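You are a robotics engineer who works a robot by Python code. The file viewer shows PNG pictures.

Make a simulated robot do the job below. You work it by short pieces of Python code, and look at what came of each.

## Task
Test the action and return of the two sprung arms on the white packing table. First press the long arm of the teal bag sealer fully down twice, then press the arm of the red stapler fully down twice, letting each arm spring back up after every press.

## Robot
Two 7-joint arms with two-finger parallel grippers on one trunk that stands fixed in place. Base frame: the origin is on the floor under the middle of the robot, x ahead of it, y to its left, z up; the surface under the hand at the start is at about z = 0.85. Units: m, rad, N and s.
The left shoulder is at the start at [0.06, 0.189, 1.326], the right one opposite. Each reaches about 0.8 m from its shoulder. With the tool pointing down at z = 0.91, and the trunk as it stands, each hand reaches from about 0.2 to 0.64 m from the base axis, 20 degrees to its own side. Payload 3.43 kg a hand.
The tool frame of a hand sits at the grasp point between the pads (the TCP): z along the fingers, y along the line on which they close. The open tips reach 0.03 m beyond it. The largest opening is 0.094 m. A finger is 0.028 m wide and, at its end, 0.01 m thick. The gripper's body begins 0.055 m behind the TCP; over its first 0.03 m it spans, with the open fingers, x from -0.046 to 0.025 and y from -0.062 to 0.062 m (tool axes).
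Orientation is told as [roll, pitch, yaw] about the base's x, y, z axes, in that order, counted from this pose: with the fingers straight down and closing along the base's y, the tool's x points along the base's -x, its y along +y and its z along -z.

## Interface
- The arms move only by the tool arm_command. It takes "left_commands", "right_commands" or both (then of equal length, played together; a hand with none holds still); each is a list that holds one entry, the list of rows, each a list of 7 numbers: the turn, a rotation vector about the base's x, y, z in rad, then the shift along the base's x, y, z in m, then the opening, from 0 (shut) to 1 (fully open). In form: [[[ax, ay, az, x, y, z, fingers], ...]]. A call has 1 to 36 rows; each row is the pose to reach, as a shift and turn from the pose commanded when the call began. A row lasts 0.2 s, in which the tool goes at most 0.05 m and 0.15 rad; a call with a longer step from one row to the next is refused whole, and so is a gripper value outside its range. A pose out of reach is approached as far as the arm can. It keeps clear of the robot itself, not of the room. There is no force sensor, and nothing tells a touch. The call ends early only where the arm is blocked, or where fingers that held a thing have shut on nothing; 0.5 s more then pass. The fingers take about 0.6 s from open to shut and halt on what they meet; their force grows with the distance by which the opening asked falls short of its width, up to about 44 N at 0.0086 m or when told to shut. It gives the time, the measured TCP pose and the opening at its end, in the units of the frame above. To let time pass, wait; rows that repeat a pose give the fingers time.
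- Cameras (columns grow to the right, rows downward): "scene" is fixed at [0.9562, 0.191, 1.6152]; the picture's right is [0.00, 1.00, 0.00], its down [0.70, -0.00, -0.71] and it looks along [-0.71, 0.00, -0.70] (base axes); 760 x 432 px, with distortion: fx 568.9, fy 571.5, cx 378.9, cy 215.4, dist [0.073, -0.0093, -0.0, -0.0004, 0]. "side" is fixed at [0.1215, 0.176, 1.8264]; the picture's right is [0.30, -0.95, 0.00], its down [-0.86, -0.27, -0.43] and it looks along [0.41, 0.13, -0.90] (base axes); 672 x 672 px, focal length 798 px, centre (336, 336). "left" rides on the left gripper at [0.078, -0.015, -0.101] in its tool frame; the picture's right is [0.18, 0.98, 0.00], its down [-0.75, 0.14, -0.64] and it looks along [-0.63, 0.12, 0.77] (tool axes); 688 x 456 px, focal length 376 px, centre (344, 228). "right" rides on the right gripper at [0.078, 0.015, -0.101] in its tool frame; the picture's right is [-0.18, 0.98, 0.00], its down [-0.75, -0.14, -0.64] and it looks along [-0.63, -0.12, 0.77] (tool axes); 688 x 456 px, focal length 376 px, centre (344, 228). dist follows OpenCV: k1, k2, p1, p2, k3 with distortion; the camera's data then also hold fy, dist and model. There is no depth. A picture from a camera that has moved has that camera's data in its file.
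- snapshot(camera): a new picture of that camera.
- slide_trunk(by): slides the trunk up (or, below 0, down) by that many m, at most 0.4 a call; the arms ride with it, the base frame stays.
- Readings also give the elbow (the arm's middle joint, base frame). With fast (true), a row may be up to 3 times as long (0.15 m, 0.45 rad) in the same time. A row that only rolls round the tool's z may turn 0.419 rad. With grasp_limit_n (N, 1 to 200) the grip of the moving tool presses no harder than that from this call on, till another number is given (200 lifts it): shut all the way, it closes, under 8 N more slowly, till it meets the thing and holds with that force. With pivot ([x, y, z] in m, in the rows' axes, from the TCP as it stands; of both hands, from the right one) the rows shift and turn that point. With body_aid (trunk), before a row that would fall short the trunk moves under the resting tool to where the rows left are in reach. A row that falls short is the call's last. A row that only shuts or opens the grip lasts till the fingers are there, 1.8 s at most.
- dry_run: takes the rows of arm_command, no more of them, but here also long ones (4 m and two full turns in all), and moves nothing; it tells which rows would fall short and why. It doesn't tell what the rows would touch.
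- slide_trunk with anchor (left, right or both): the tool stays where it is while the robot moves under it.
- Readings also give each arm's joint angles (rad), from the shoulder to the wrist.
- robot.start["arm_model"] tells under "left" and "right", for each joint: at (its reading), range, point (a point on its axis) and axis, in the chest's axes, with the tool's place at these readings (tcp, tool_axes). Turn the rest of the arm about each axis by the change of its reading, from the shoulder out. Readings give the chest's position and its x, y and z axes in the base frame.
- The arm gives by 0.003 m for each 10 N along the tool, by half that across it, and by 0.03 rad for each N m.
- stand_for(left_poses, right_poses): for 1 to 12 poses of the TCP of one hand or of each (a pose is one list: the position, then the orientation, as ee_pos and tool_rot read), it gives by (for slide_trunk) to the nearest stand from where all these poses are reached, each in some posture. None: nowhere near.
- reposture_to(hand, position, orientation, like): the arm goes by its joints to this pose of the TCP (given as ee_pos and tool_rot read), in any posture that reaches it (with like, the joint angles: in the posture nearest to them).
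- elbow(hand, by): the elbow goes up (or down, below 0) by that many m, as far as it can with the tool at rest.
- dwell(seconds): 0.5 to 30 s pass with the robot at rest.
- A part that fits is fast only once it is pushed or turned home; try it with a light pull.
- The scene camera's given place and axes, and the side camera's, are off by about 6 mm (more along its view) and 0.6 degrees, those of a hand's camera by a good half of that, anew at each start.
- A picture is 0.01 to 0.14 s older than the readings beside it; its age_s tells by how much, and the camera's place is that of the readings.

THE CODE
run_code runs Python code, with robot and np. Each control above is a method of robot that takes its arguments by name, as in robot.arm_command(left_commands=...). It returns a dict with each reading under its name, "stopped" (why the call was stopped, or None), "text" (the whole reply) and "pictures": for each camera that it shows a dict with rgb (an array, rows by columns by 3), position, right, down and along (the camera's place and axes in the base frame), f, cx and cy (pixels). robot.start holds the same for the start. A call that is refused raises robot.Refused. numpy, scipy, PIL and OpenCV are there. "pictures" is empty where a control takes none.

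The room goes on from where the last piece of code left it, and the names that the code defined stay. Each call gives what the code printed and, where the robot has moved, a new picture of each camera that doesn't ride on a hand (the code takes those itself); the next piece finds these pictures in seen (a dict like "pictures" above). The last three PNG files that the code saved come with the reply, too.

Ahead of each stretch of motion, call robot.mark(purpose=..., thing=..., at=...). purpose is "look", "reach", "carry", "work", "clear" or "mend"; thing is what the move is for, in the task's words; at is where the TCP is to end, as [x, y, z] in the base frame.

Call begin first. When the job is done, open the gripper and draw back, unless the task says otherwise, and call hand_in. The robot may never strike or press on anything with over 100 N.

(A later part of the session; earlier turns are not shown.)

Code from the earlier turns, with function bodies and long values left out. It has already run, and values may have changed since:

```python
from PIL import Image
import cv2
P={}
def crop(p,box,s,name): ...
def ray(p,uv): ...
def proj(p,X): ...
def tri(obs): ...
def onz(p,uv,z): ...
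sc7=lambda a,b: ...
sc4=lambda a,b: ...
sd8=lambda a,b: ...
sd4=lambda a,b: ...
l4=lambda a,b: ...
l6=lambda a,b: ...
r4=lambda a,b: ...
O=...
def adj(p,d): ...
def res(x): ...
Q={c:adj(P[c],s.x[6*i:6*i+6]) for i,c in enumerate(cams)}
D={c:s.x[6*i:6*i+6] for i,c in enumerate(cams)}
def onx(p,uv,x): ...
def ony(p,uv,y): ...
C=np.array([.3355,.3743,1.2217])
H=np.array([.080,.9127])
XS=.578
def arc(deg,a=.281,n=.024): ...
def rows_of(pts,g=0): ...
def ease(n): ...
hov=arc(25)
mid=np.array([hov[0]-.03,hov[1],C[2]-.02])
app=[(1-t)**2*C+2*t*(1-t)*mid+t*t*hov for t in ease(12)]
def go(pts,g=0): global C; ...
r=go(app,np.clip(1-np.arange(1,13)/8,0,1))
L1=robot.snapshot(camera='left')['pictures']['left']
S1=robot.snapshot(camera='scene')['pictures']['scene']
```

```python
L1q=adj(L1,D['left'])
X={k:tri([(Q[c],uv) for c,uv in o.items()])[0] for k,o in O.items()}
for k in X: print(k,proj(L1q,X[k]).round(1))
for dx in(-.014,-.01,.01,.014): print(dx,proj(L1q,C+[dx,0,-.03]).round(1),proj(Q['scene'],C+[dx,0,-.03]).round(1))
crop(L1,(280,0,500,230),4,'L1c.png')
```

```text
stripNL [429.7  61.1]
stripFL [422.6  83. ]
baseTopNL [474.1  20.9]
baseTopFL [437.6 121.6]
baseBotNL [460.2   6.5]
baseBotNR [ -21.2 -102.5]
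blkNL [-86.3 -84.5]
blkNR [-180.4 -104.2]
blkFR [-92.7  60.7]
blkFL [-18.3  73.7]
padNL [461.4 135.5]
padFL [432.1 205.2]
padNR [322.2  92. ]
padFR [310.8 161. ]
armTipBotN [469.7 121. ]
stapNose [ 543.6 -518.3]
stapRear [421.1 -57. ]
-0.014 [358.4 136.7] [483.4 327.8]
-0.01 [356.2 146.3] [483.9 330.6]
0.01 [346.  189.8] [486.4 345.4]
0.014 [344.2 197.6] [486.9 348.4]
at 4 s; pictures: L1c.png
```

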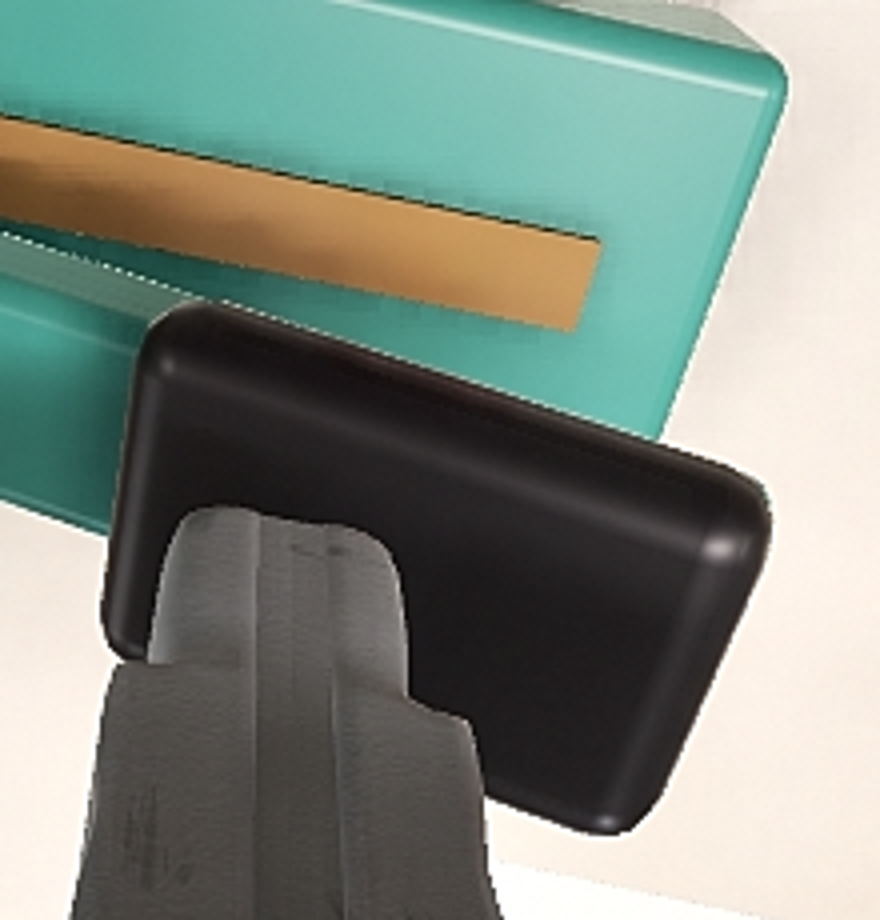

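```python
bot=-1.0
robot.mark(purpose='work',thing='long arm of the teal bag sealer',at=arc(bot).tolist())
r=go([arc(25+(bot-25)*t) for t in ease(10)])
def look(tag,sbox=(260,280,560,432),s=4,rbox=(380,0,688,260)):
    o={c:robot.snapshot(camera=c)['pictures'][c] for c in('left','scene','right')}
    Image.fromarray(o['left']['rgb']).save(f'L{tag}.png');crop(o['scene'],sbox,s,f'S{tag}.png');crop(o['right'],rbox,4,f'R{tag}.png')
    return o
V2=look(2)
```

```text
t 5.8 stopped None cmd [0.578  0.3534 0.9618] pos [0.5768, 0.3511, 0.9767] diff [-0.0012 -0.0023  0.0149] rot [-0.001, -0.002, 0.001] gap 0.0002 chest [-0.0024, -0.0005, 1.3257]
at 6 s; pictures: scene, side, L2.png, S2.png, R2.png
```

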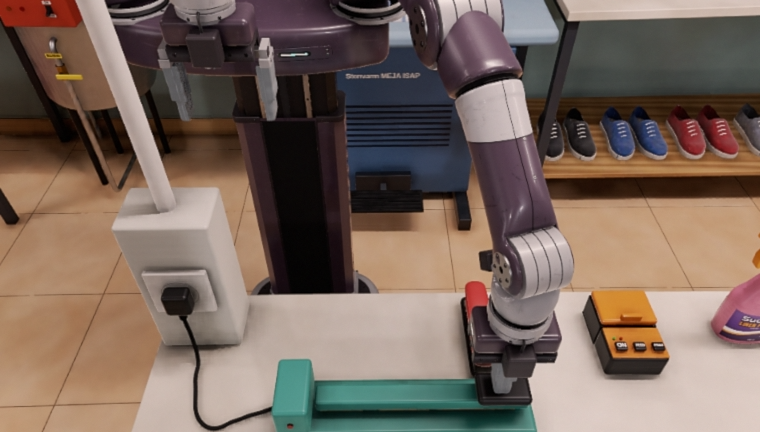

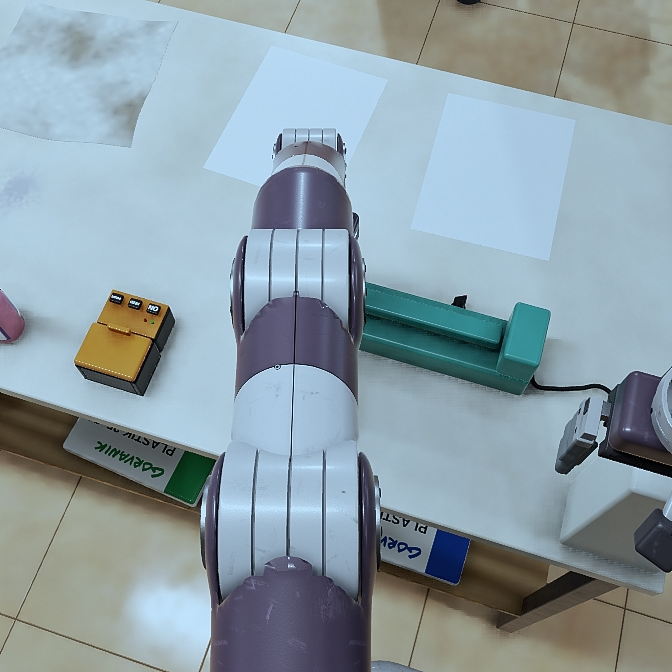

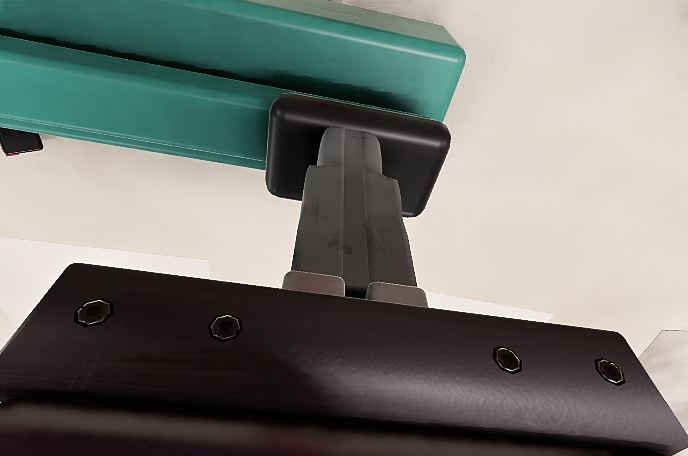

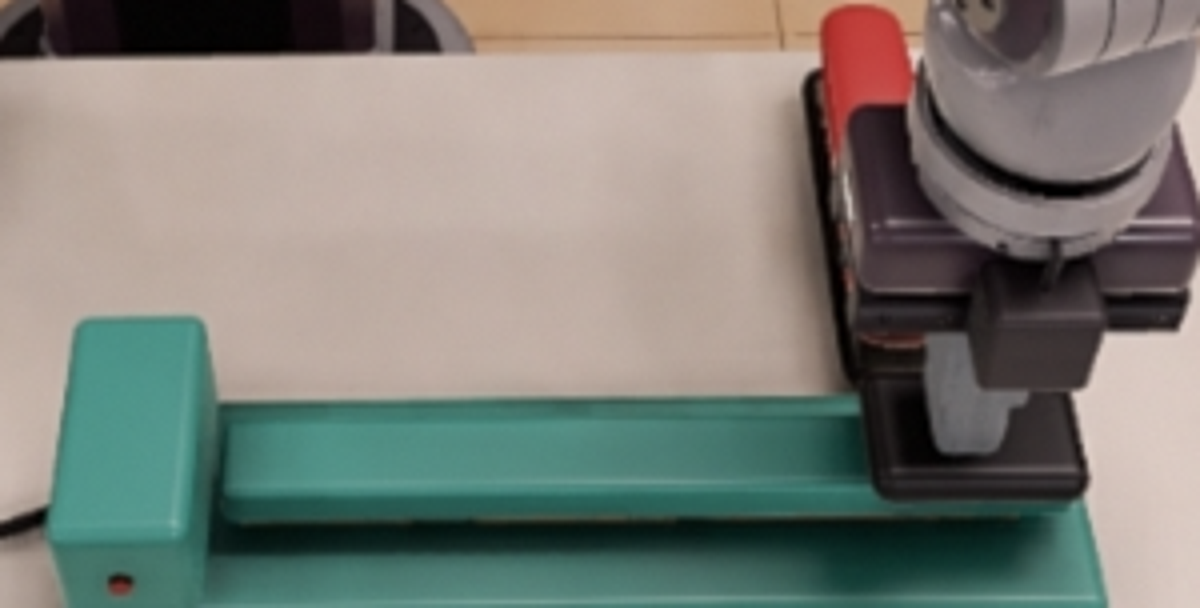

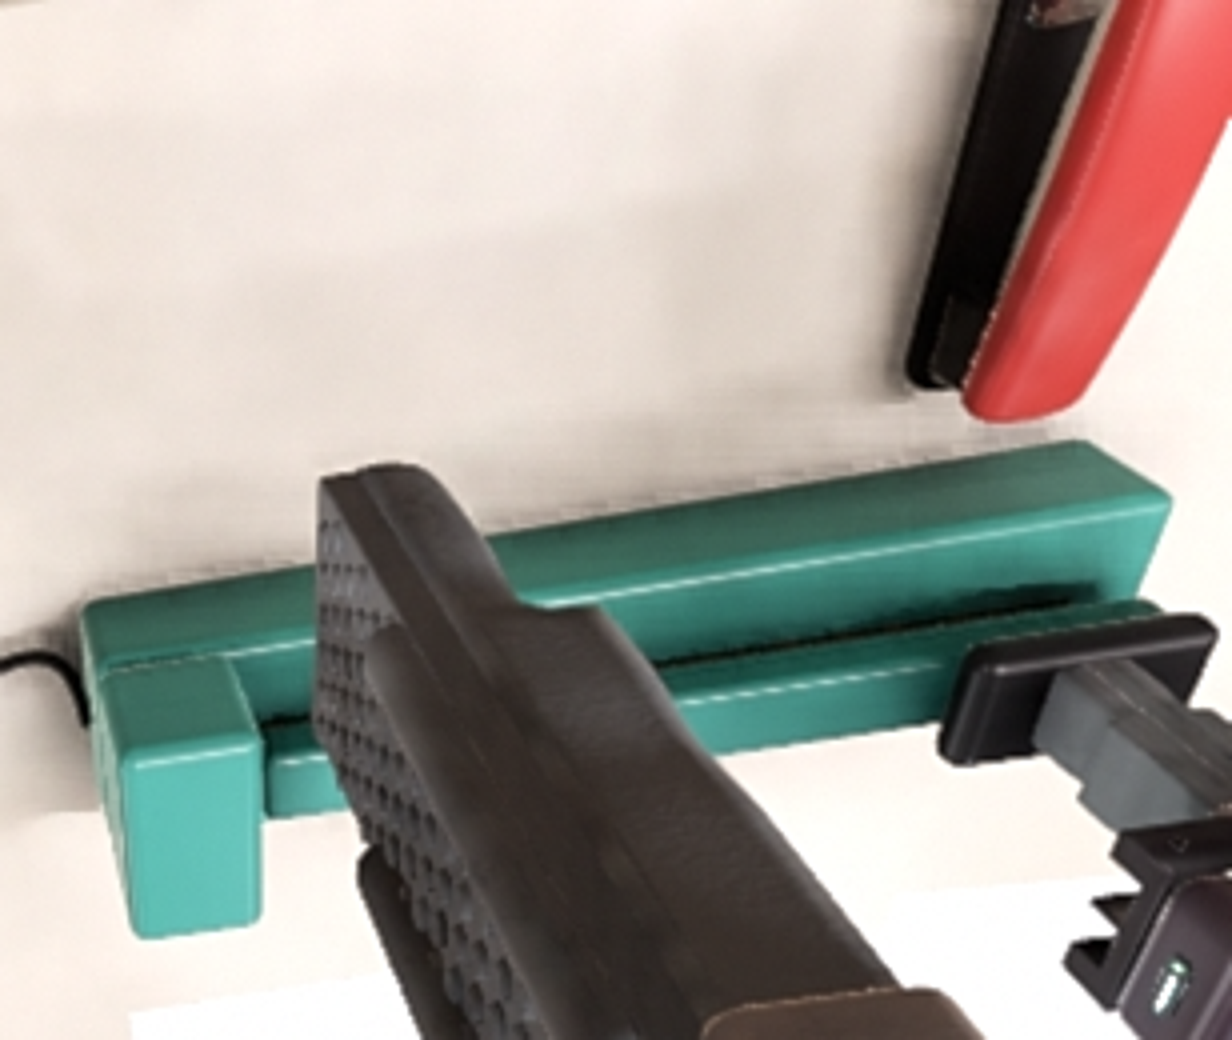

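```python
s2=lambda a,b:(260+a/4,280+b/4)
xn,xf=.5782-.014,.5782+.014
print('bot far',[onx(Q['scene'],s2(*a),xf) for a in[(235,522),(600,519),(1070,515)]])
print('top far',[onx(Q['scene'],s2(*a),xf-.001) for a in[(230,492),(860,485)]])
print('top near',[onx(Q['scene'],s2(*a),xn) for a in[(235,421),(855,415)]])
L2q=adj(V2['left'],D['left']);R2q=adj(V2['right'],D['right'])
print('padFL',tri([(Q['scene'],s2(1068,465)),(L2q,(413,213))]))
print('padNL',tri([(R2q,r4(1205,632)),(L2q,(440,143))]))
print('padNR',tri([(R2q,r4(988,671)),(L2q,(283,114))]))
print(r['text'])
im=V2['left']['rgb'].astype(float)/255
Image.fromarray((im**.5*255).astype('uint8')).crop((0,0,480,230)).resize((1440,690),Image.BICUBIC).save('L2g.png')
crop(V2['scene'],(270,370,420,432),9,'S2a.png');crop(seen['side'],(360,270,560,400),6,'D2.png')
```

```text
bot far [array([0.5922, 0.1129, 0.911 ]), array([0.5922, 0.2331, 0.9105]), array([0.5922, 0.387 , 0.9127])]
top far [array([0.5912, 0.1126, 0.9288]), array([0.5912, 0.3166, 0.9304])]
top near [array([0.5642, 0.1119, 0.9251]), array([0.5642, 0.319 , 0.926 ])]
padFL (array([0.5931, 0.3812, 0.9472]), [array([ 0.7, -0.2]), array([-2.1, -0.6])])
padNL (array([0.5613, 0.3833, 0.9437]), [array([ 0.1, -0.2]), array([-0.3,  0.3])])
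padNR (array([0.5619, 0.3228, 0.9441]), [array([ 0.4, -1.1]), array([-1.5,  3.2])])
t: 5.8
left_ee_pos: [0.5768, 0.3511, 0.9767]
left_tool_rot: [-0.001, -0.002, 0.001]
left_finger_gap: 0.0002
left_joint angles: [0.305, 1.401, 0.089, 0.796, 0.003, 0.859, -0.307]
left_elbow: [0.3604, 0.2827, 1.3349]
right_ee_pos: [0.3466, 0.0096, 1.2368]
right_tool_rot: [0.0, -0.002, -0.001]
right_finger_gap: 0.0942
right_joint angles: [-0.606, 0.129, 0.41, 1.789, 0.0, 0.813, 0.606]
right_elbow: [0.1663, -0.1137, 1.6015]
left joints allow a turn about the tool's z of: [2.618, -3.316]
trunk travel left (down, up): [-0.898, 0.092]
chest position: [-0.0024, -0.0005, 1.3257]
chest axes: [[1.0, 0.0, 0.0023], [0.0, 1.0, 0.0016], [-0.0023, -0.0016, 1.0]]
at 6 s; pictures: L2g.png, S2a.png, D2.png
```

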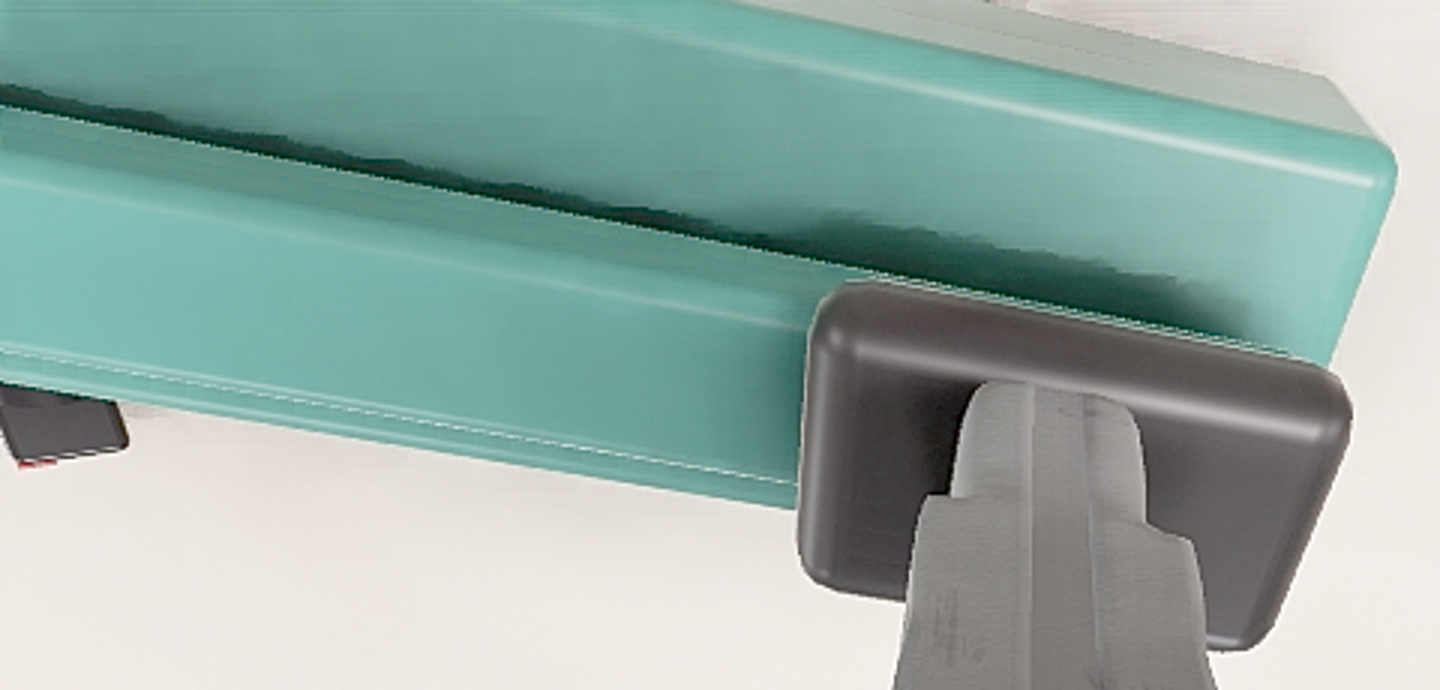

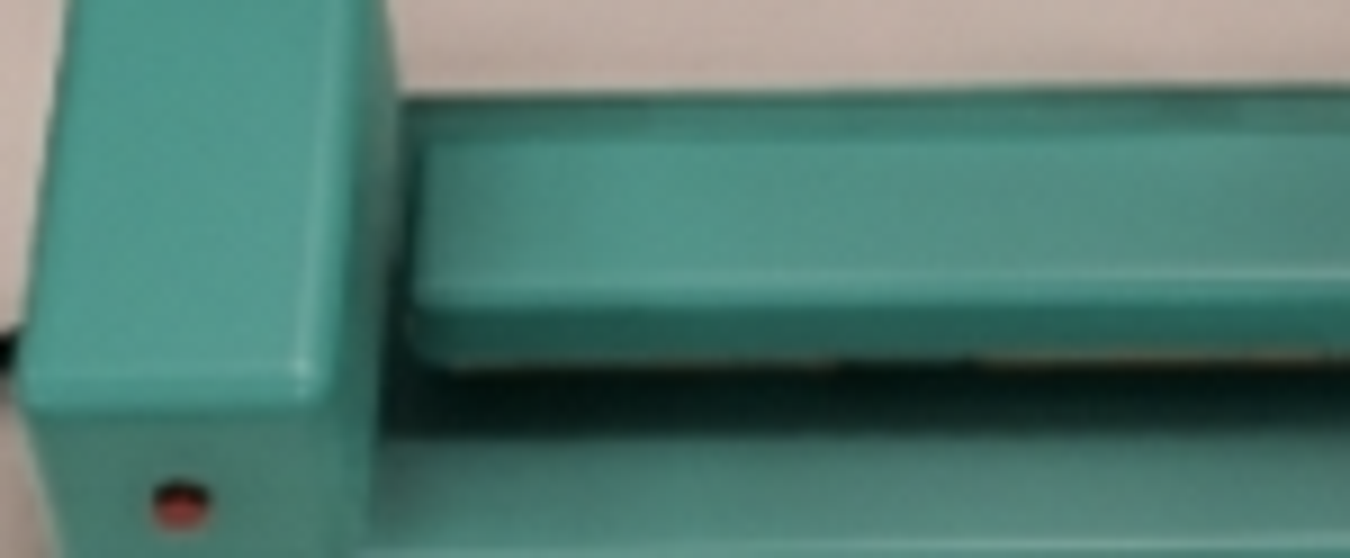

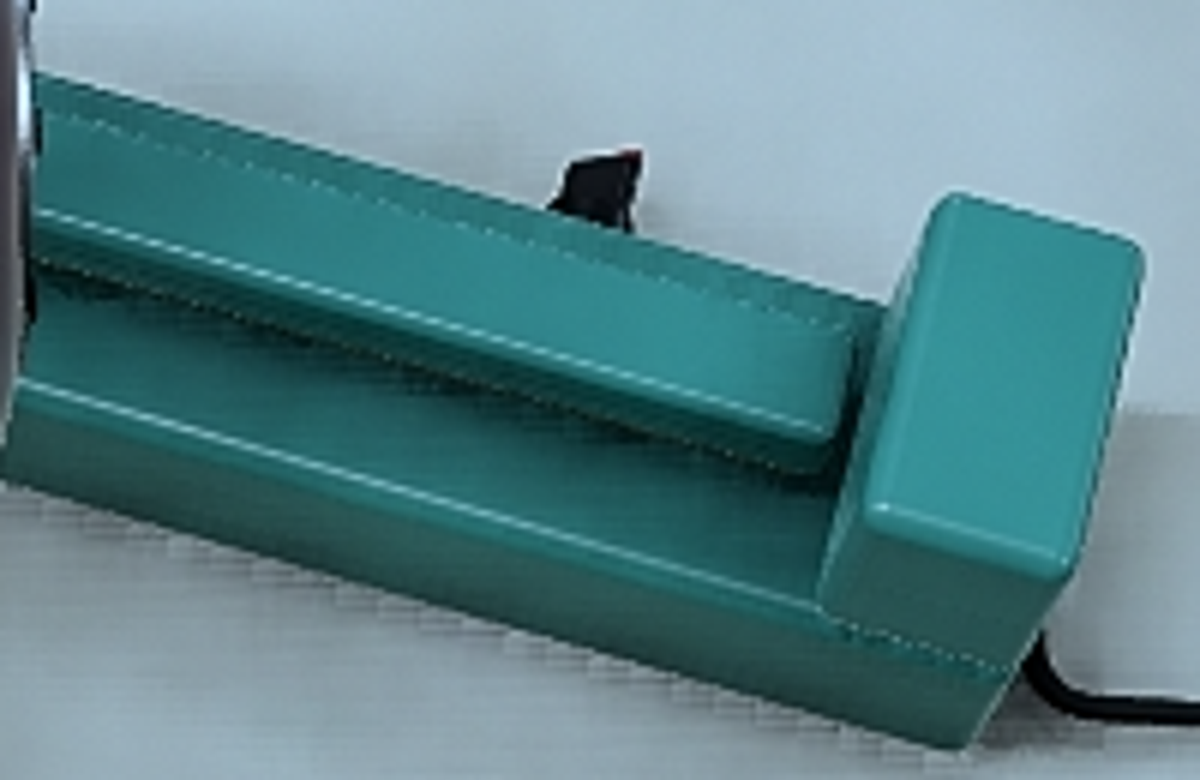

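```python
tgt=C-[0,0,.004]
robot.mark(purpose='work',thing='long arm of the teal bag sealer',at=tgt.tolist())
r=go([tgt])
V3=look(3)
def shift(a,b,box):
    x0,y0,x1,y1=box
    A=cv2.cvtColor(a['rgb'],cv2.COLOR_RGB2GRAY).astype('float32');B=cv2.cvtColor(b['rgb'],cv2.COLOR_RGB2GRAY).astype('float32')
    W=np.array([[1,0,x0],[0,1,y0]],'float32')
    cc,W=cv2.findTransformECC(A[y0:y1,x0:x1].copy(),B,W,cv2.MOTION_TRANSLATION,(3,100,1e-6),None,1)
    return round(cc,3),(W[:,2]-[x0,y0]).round(2)
print('pad',shift(V2['scene'],V3['scene'],(472,396,530,412)),'block',shift(V2['scene'],V3['scene'],(270,355,315,430)))
print('led',V2['scene']['rgb'][426,290],V3['scene']['rgb'][426,290],P['scene']['rgb'][426,290])
```

```text
t 6.3 stopped None cmd [0.578  0.3534 0.9578] pos [0.5768, 0.3511, 0.9767] diff [-0.0012 -0.0023  0.0189] rot [0.0, -0.002, 0.001] gap 0.0002 chest [-0.0044, -0.0024, 1.3263]
pad (0.999, array([0.03, 0.02])) block (0.999, array([ 0., -0.]))
led [111  52  48] [111  54  48] [113  54  48]
at 6 s; pictures: scene, side, L3.png, S3.png, R3.png
```

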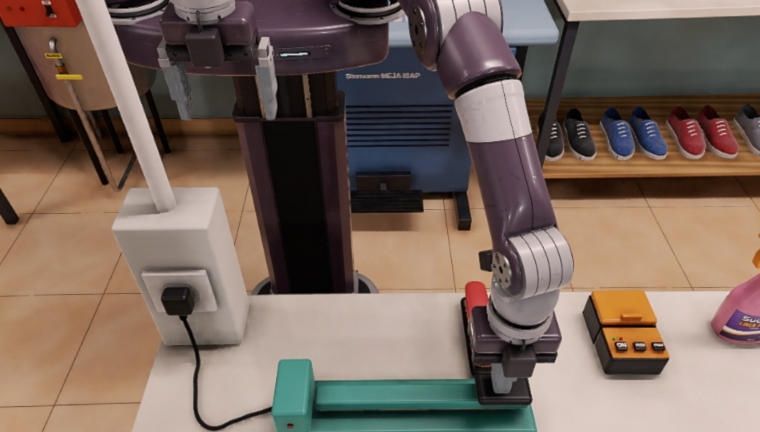

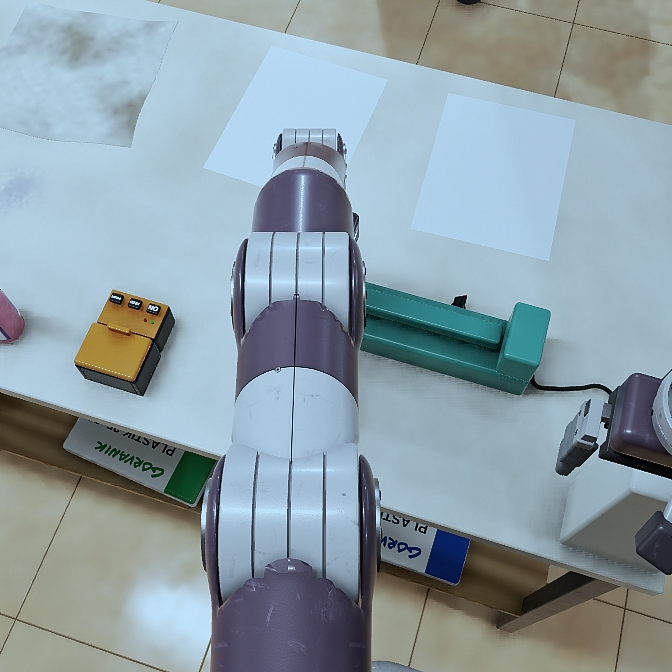

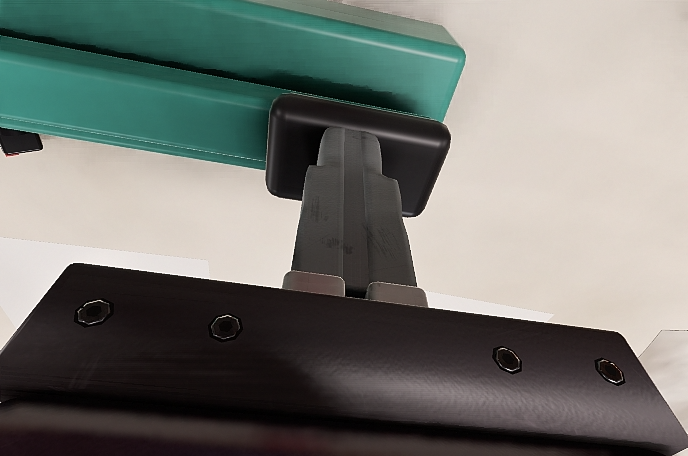

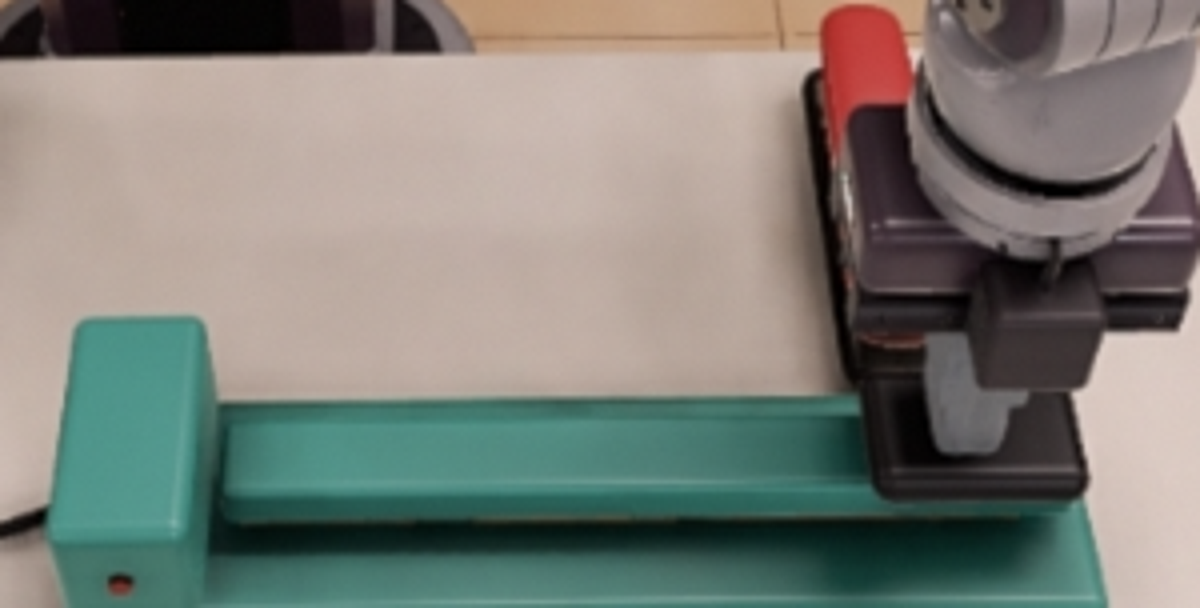

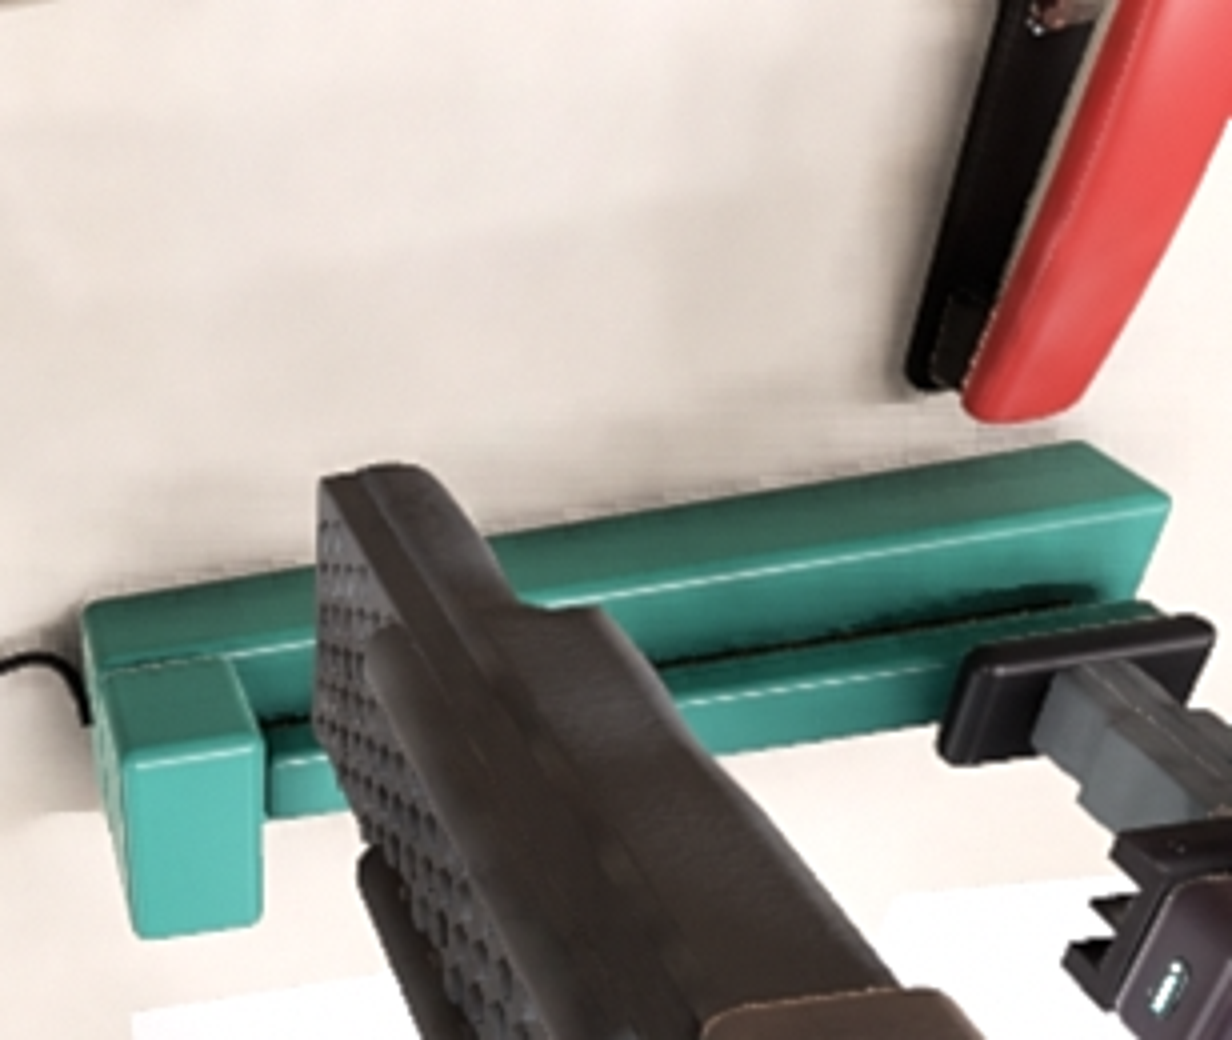

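```python
robot.mark(purpose='work',thing='long arm of the teal bag sealer',at=hov.tolist())
r=go([arc(-1.8+(26.8)*t) for t in ease(8)])
V4=look(4)
print('arm vs start',shift(P['scene'],V4['scene'],(503,325,535,375)),'block',shift(P['scene'],V4['scene'],(270,355,315,430)))
```

```text
t 8.3 stopped None cmd [0.578  0.3165 1.0832] pos [0.5766, 0.3157, 1.0848] diff [-0.0014 -0.0008  0.0016] rot [-0.001, 0.003, 0.002] gap 0.0002 chest [0.0036, 0.0005, 1.3261]
arm vs start (0.997, array([-0.06,  0.  ])) block (0.99, array([-0.01,  0.02]))
at 8 s; pictures: scene, side, L4.png, S4.png, R4.png
```

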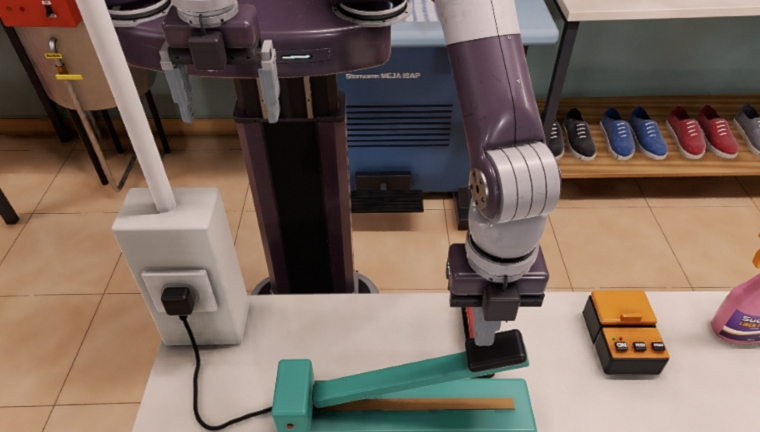

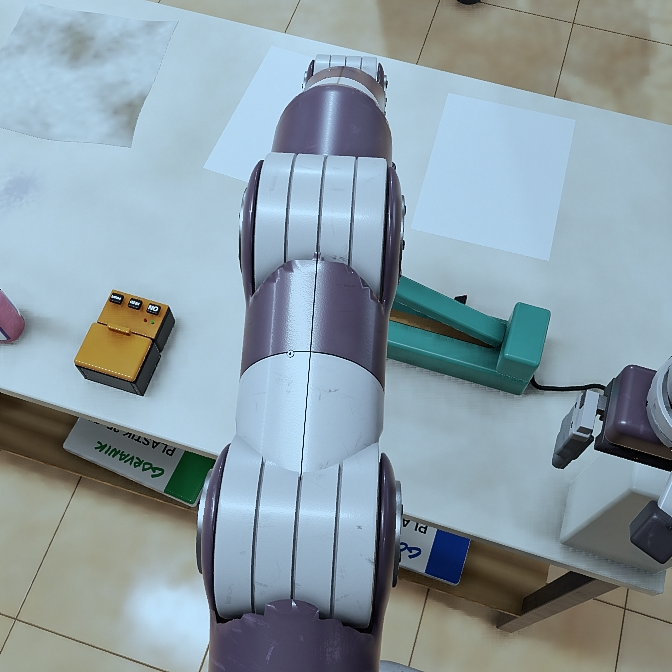

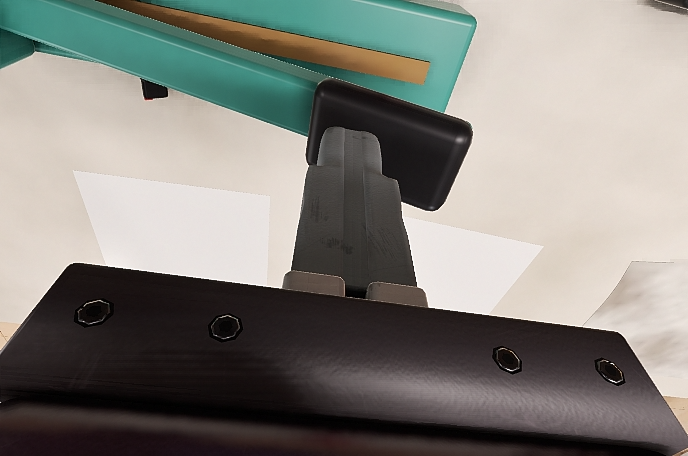

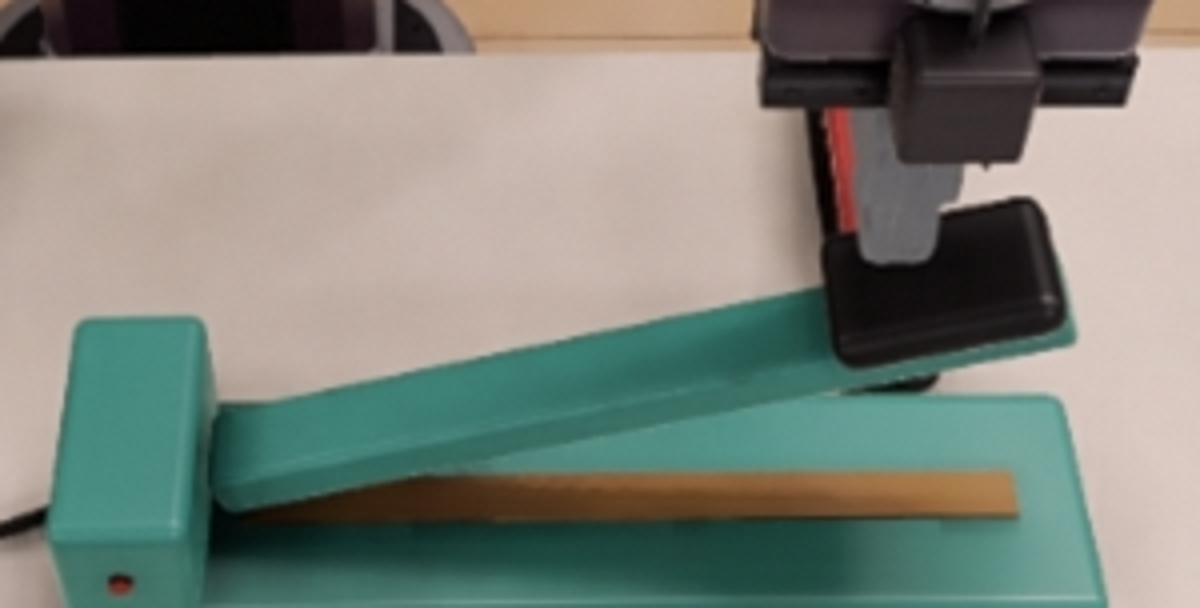

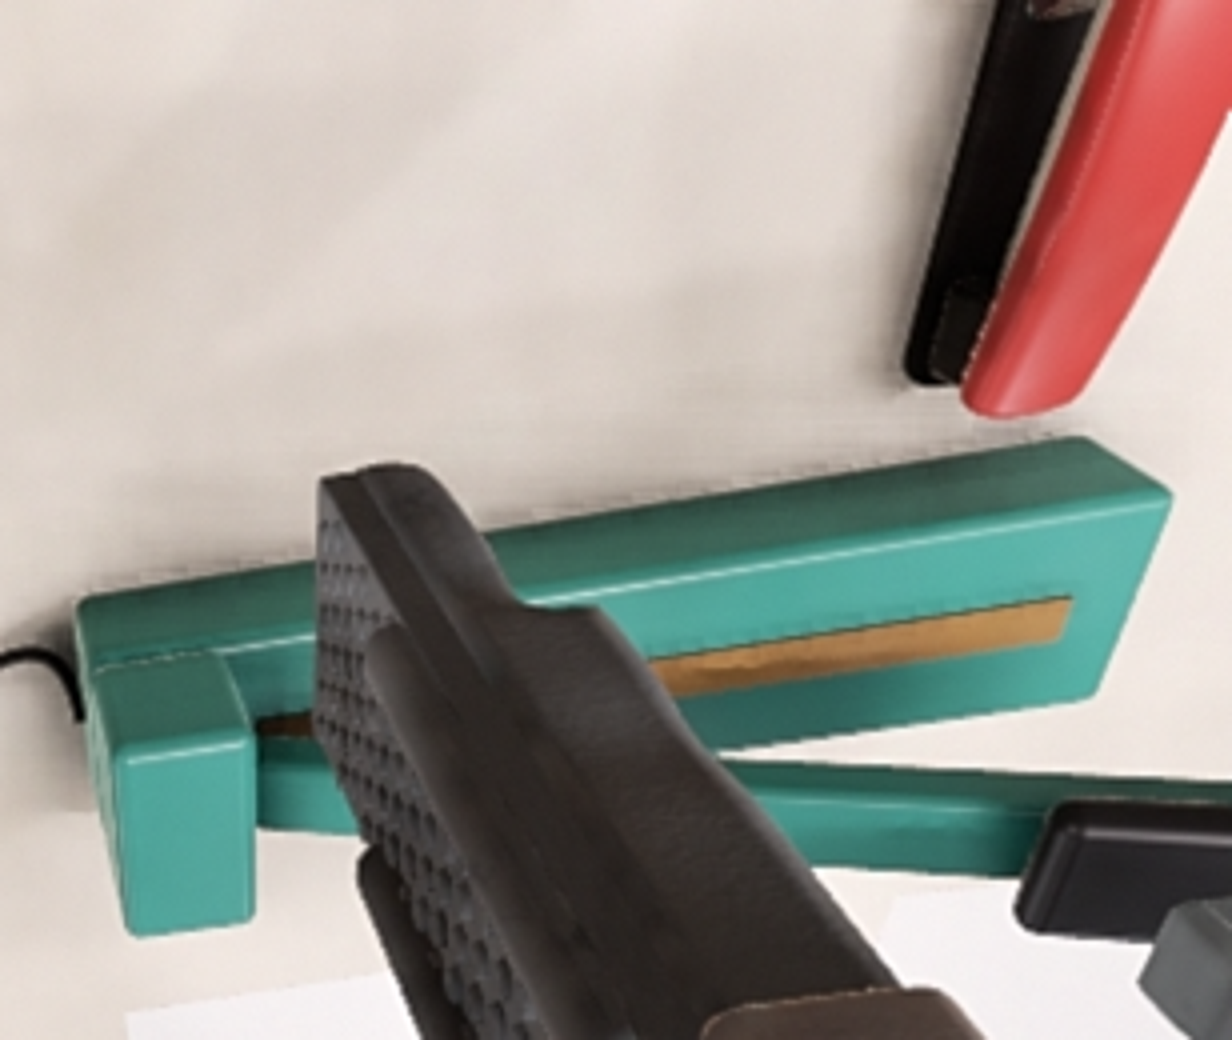

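```python
robot.mark(purpose='work',thing='long arm of the teal bag sealer',at=arc(bot).tolist())
r=go([arc(25+(bot-25)*t) for t in ease(10)])
S5=robot.snapshot(camera='scene')['pictures']['scene']
print('pad vs first bottom',shift(V3['scene'],S5,(472,396,530,412)))
```

```text
t 10.6 stopped None cmd [0.578  0.3534 0.9618] pos [0.5779, 0.3513, 0.9764] diff [-0.0001 -0.0021  0.0146] rot [-0.003, -0.003, 0.001] gap 0.0002 chest [-0.0022, -0.0032, 1.3274]
pad vs first bottom (0.987, array([-0.01,  0.08]))
at 11 s; pictures: scene, side
```

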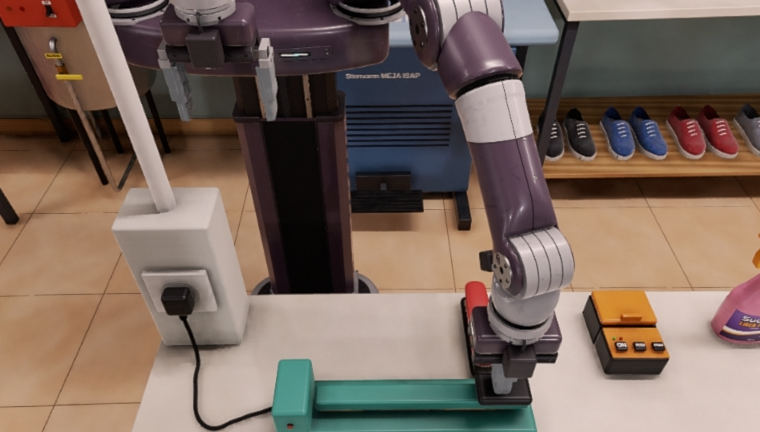

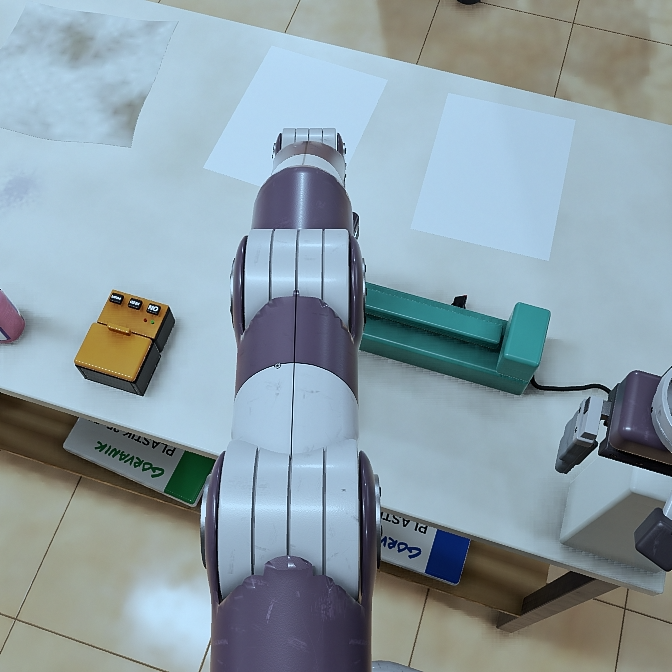

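```python
r9=lambda a,b:(590+a/9,b/9)
for y in(.3485,.358,.362):
    print(y,[ony(Q['right'],r9(*a),y) for a in[(882,245),(700,610),(540,890)]])
print('red lower edge',[ony(Q['right'],r9(*a),.333) for a in[(615,0),(450,400),(272,880)]])
print('magazine lower edge',[ony(Q['right'],r9(*a),.339) for a in[(585,0),(430,400)]])
for z in(.90,.905,.91,.915):print(z,onz(Q['scene'],sc7(243,78),z),onz(Q['left'],l6(325,205),z),onz(Q['left'],l6(322,262),z),onz(Q['left'],l6(230,280),z),onz(Q['left'],l6(418,315),z))
```

```text
0.3485 [array([0.4158, 0.3485, 0.9264]), array([0.4575, 0.3485, 0.9186]), array([0.496 , 0.3485, 0.9083])]
0.358 [array([0.4202, 0.358 , 0.9141]), array([0.4631, 0.358 , 0.9061]), array([0.5027, 0.358 , 0.8955])]
0.362 [array([0.422 , 0.362 , 0.9089]), array([0.4654, 0.362 , 0.9009]), array([0.5055, 0.362 , 0.8901])]
red lower edge [array([0.394, 0.333, 0.895]), array([0.4388, 0.333 , 0.8871]), array([0.5027, 0.333 , 0.8797])]
magazine lower edge [array([0.3972, 0.339 , 0.8812]), array([0.4431, 0.339 , 0.8745])]
0.9 [0.3688 0.3489 0.9   ] [0.3687 0.3468 0.9   ] [0.3779 0.3475 0.9   ] [0.3839 0.3321 0.9   ] [0.3835 0.3654 0.9   ]
0.905 [0.3728 0.3478 0.905 ] [0.3674 0.3469 0.905 ] [0.3765 0.3476 0.905 ] [0.3824 0.3324 0.905 ] [0.3821 0.3653 0.905 ]
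0.91 [0.3769 0.3467 0.91  ] [0.3661 0.347  0.91  ] [0.3751 0.3477 0.91  ] [0.3809 0.3327 0.91  ] [0.3806 0.3652 0.91  ]
0.915 [0.381  0.3456 0.915 ] [0.3648 0.3472 0.915 ] [0.3737 0.3479 0.915 ] [0.3794 0.333  0.915 ] [0.3791 0.3651 0.915 ]
at 11 s; pictures: none, as the robot has not moved
```

```python
robot.mark(purpose='clear',thing='long arm of the teal bag sealer',at=hov.tolist())
r=go([arc(bot+(25-bot)*t) for t in ease(8)])
S6=robot.snapshot(camera='scene')['pictures']['scene']
cc,sh=shift(P['scene'],S6,(503,325,535,375));print('arm vs start',cc,sh)
assert cc>.97 and np.abs(sh).max()<.5 and not r['stopped']
h2=np.array([.396,.3487,.961])
p0=C.copy();p1=np.array([.49,.322,1.105]);p2=np.array([.40,.3487,1.06])
path=[(1-t)**3*p0+3*t*(1-t)**2*p1+3*t*t*(1-t)*p2+t**3*h2 for t in ease(10)]
print(np.round(path,3))
robot.mark(purpose='reach',thing='arm of the red stapler',at=h2.tolist())
r=go(path)
V7=look(7,(420,220,560,390),6,(540,0,688,130))
```

```text
t 12.5 stopped None cmd [0.578  0.3165 1.0832] pos [0.5768, 0.316, 1.0821] diff [-0.0012 -0.0005 -0.0011] rot [-0.002, 0.001, 0.001] gap 0.0002 chest [0.0023, 0.0018, 1.3267]
arm vs start 0.997 [-0.06  0.  ]
[[0.572 0.317 1.085]
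 [0.553 0.319 1.088]
 [0.524 0.322 1.088]
 [0.49  0.328 1.082]
 [0.455 0.335 1.067]
 [0.427 0.341 1.044]
 [0.409 0.346 1.015]
 [0.399 0.348 0.988]
 [0.396 0.349 0.968]
 [0.396 0.349 0.961]]
t 14.9 stopped None cmd [0.396  0.3487 0.961 ] pos [0.3966, 0.3487, 0.962] diff [0.0006 0.     0.001 ] rot [-0.004, 0.003, 0.001] gap 0.0002 chest [0.0019, 0.0019, 1.3258]
at 15 s; pictures: scene, side, L7.png, S7.png, R7.png
```

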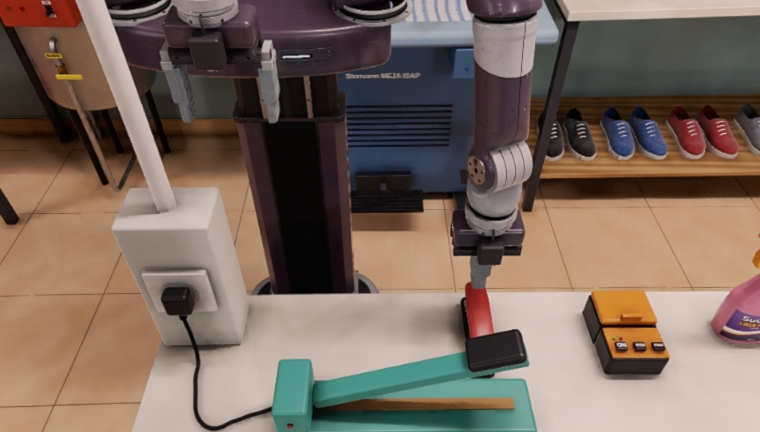

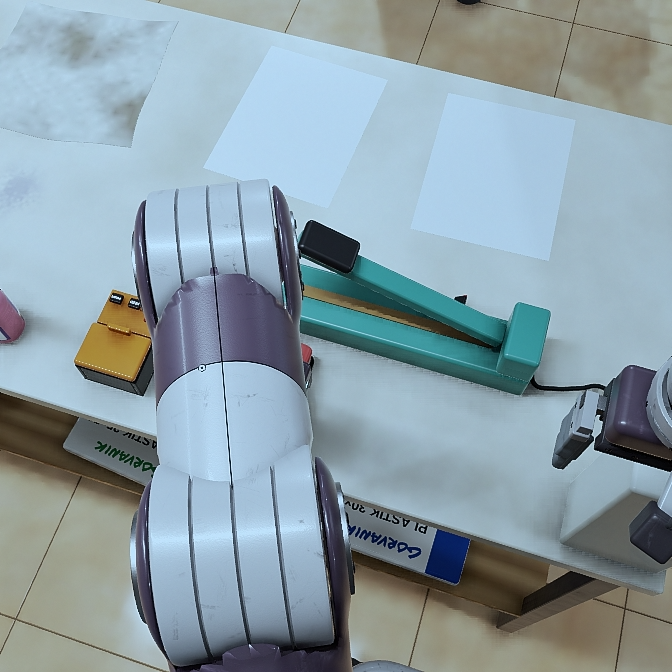

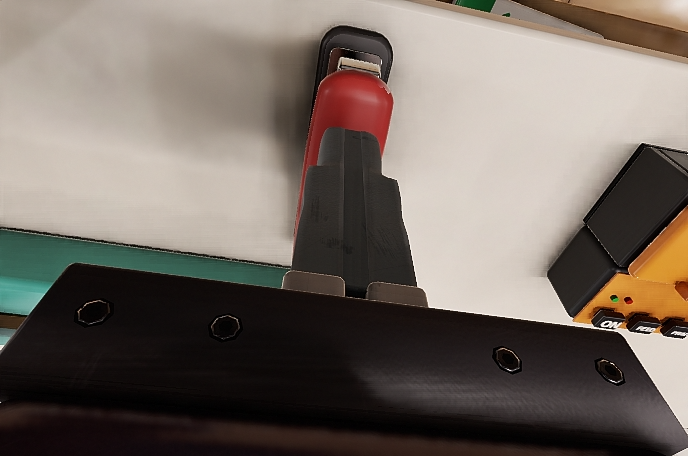

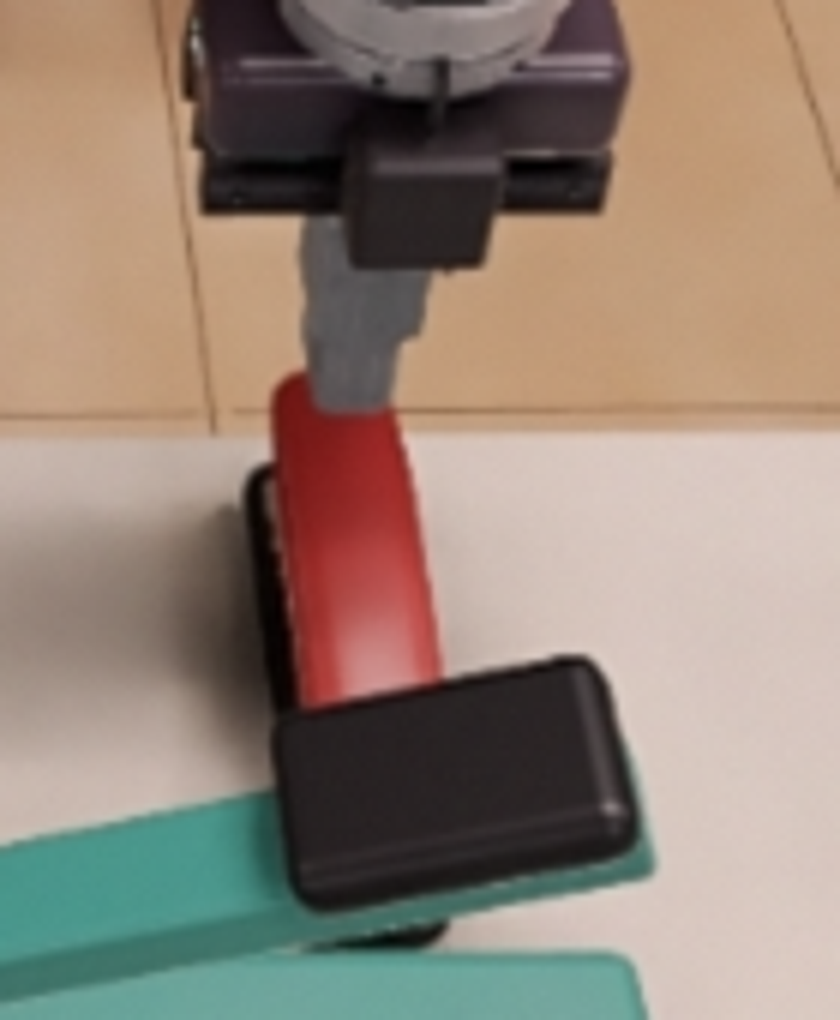

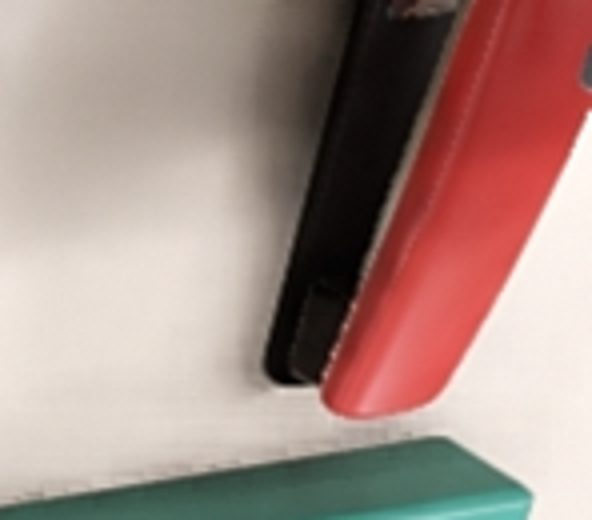

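```python
L7q=adj(V7['left'],D['left'])
crop(V7['left'],(290,10,420,180),6,'L7c.png')
print('base',[onz(L7q,a,.858) for a in[(320,44),(393,56),(357,27)]])
print('red',[onz(L7q,a,.905) for a in[(317,92),(394,104),(357,70)]])
print('finger',[onz(L7q,a,.932) for a in[(324,130),(355,130),(378,140)]])
print('mag',tri([(L7q,(360,63)),(Q['left'],l6(340,187))]))
print('finger scene',onz(Q['scene'],(420+350/6,220+412/6),.932))
```

```text
base [array([0.371, 0.329, 0.858]), array([0.3697, 0.3661, 0.858 ]), array([0.3601, 0.3455, 0.858 ])]
red [array([0.3775, 0.3313, 0.905 ]), array([0.3765, 0.3638, 0.905 ]), array([0.3659, 0.3457, 0.905 ])]
finger [array([0.3807, 0.336 , 0.932 ]), array([0.3786, 0.347 , 0.932 ]), array([0.3809, 0.3562, 0.932 ])]
mag (array([0.3703, 0.3485, 0.8797]), [array([-0.2,  0.4]), array([ 0.1, -0.2])])
finger scene [0.4095 0.3455 0.932 ]
at 15 s; pictures: L7c.png
```

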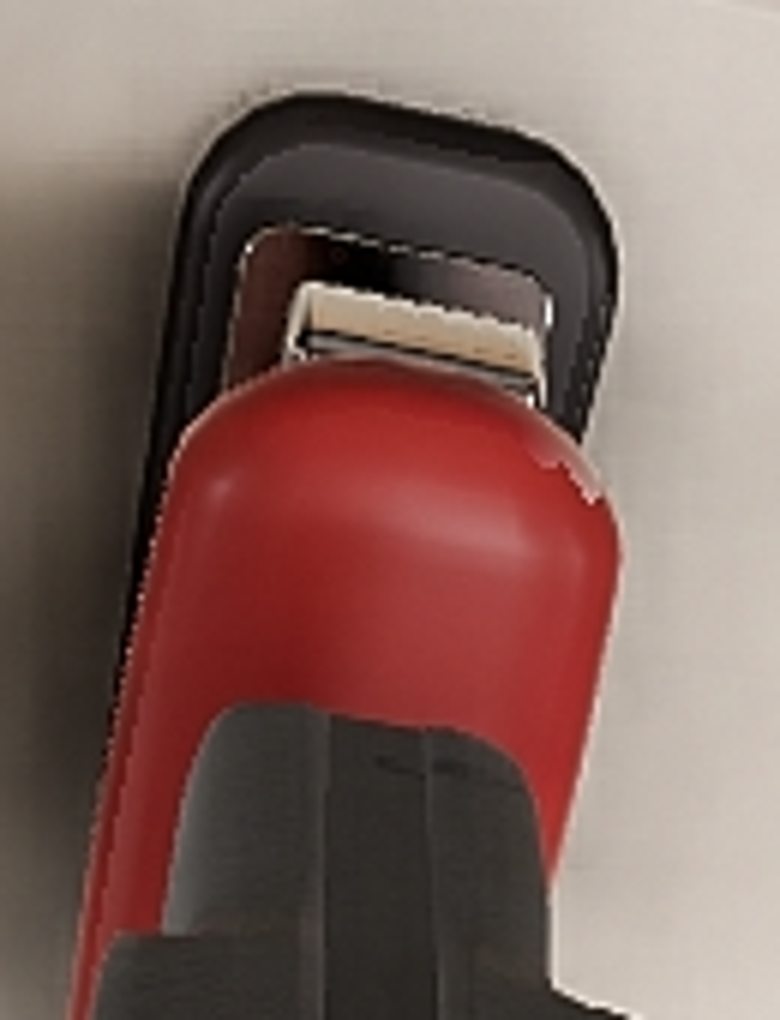

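```python
def sp(z):
    return np.array([.396-.25*np.clip(.945-z,0,.02),.3487+.0012*np.clip((.961-z)/.012,0,1),z])
zb=.917
robot.mark(purpose='work',thing='arm of the red stapler',at=sp(zb).tolist())
r=go([sp(.961+(zb-.961)*t) for t in ease(6)])
V8=look(8,(420,220,560,390),6,(540,0,688,130));crop(V8['left'],(270,10,440,180),6,'L8.png');crop(V8['right'],(590,0,688,120),9,'R8.png')
```

```text
t 16.4 stopped None cmd [0.391  0.3499 0.917 ] pos [0.3916, 0.35, 0.9248] diff [0.0006 0.0001 0.0078] rot [0.0, -0.006, 0.003] gap 0.0002 chest [-0.0005, -0.0002, 1.3273]
at 16 s; pictures: scene, side, S8.png, L8.png, R8.png
```

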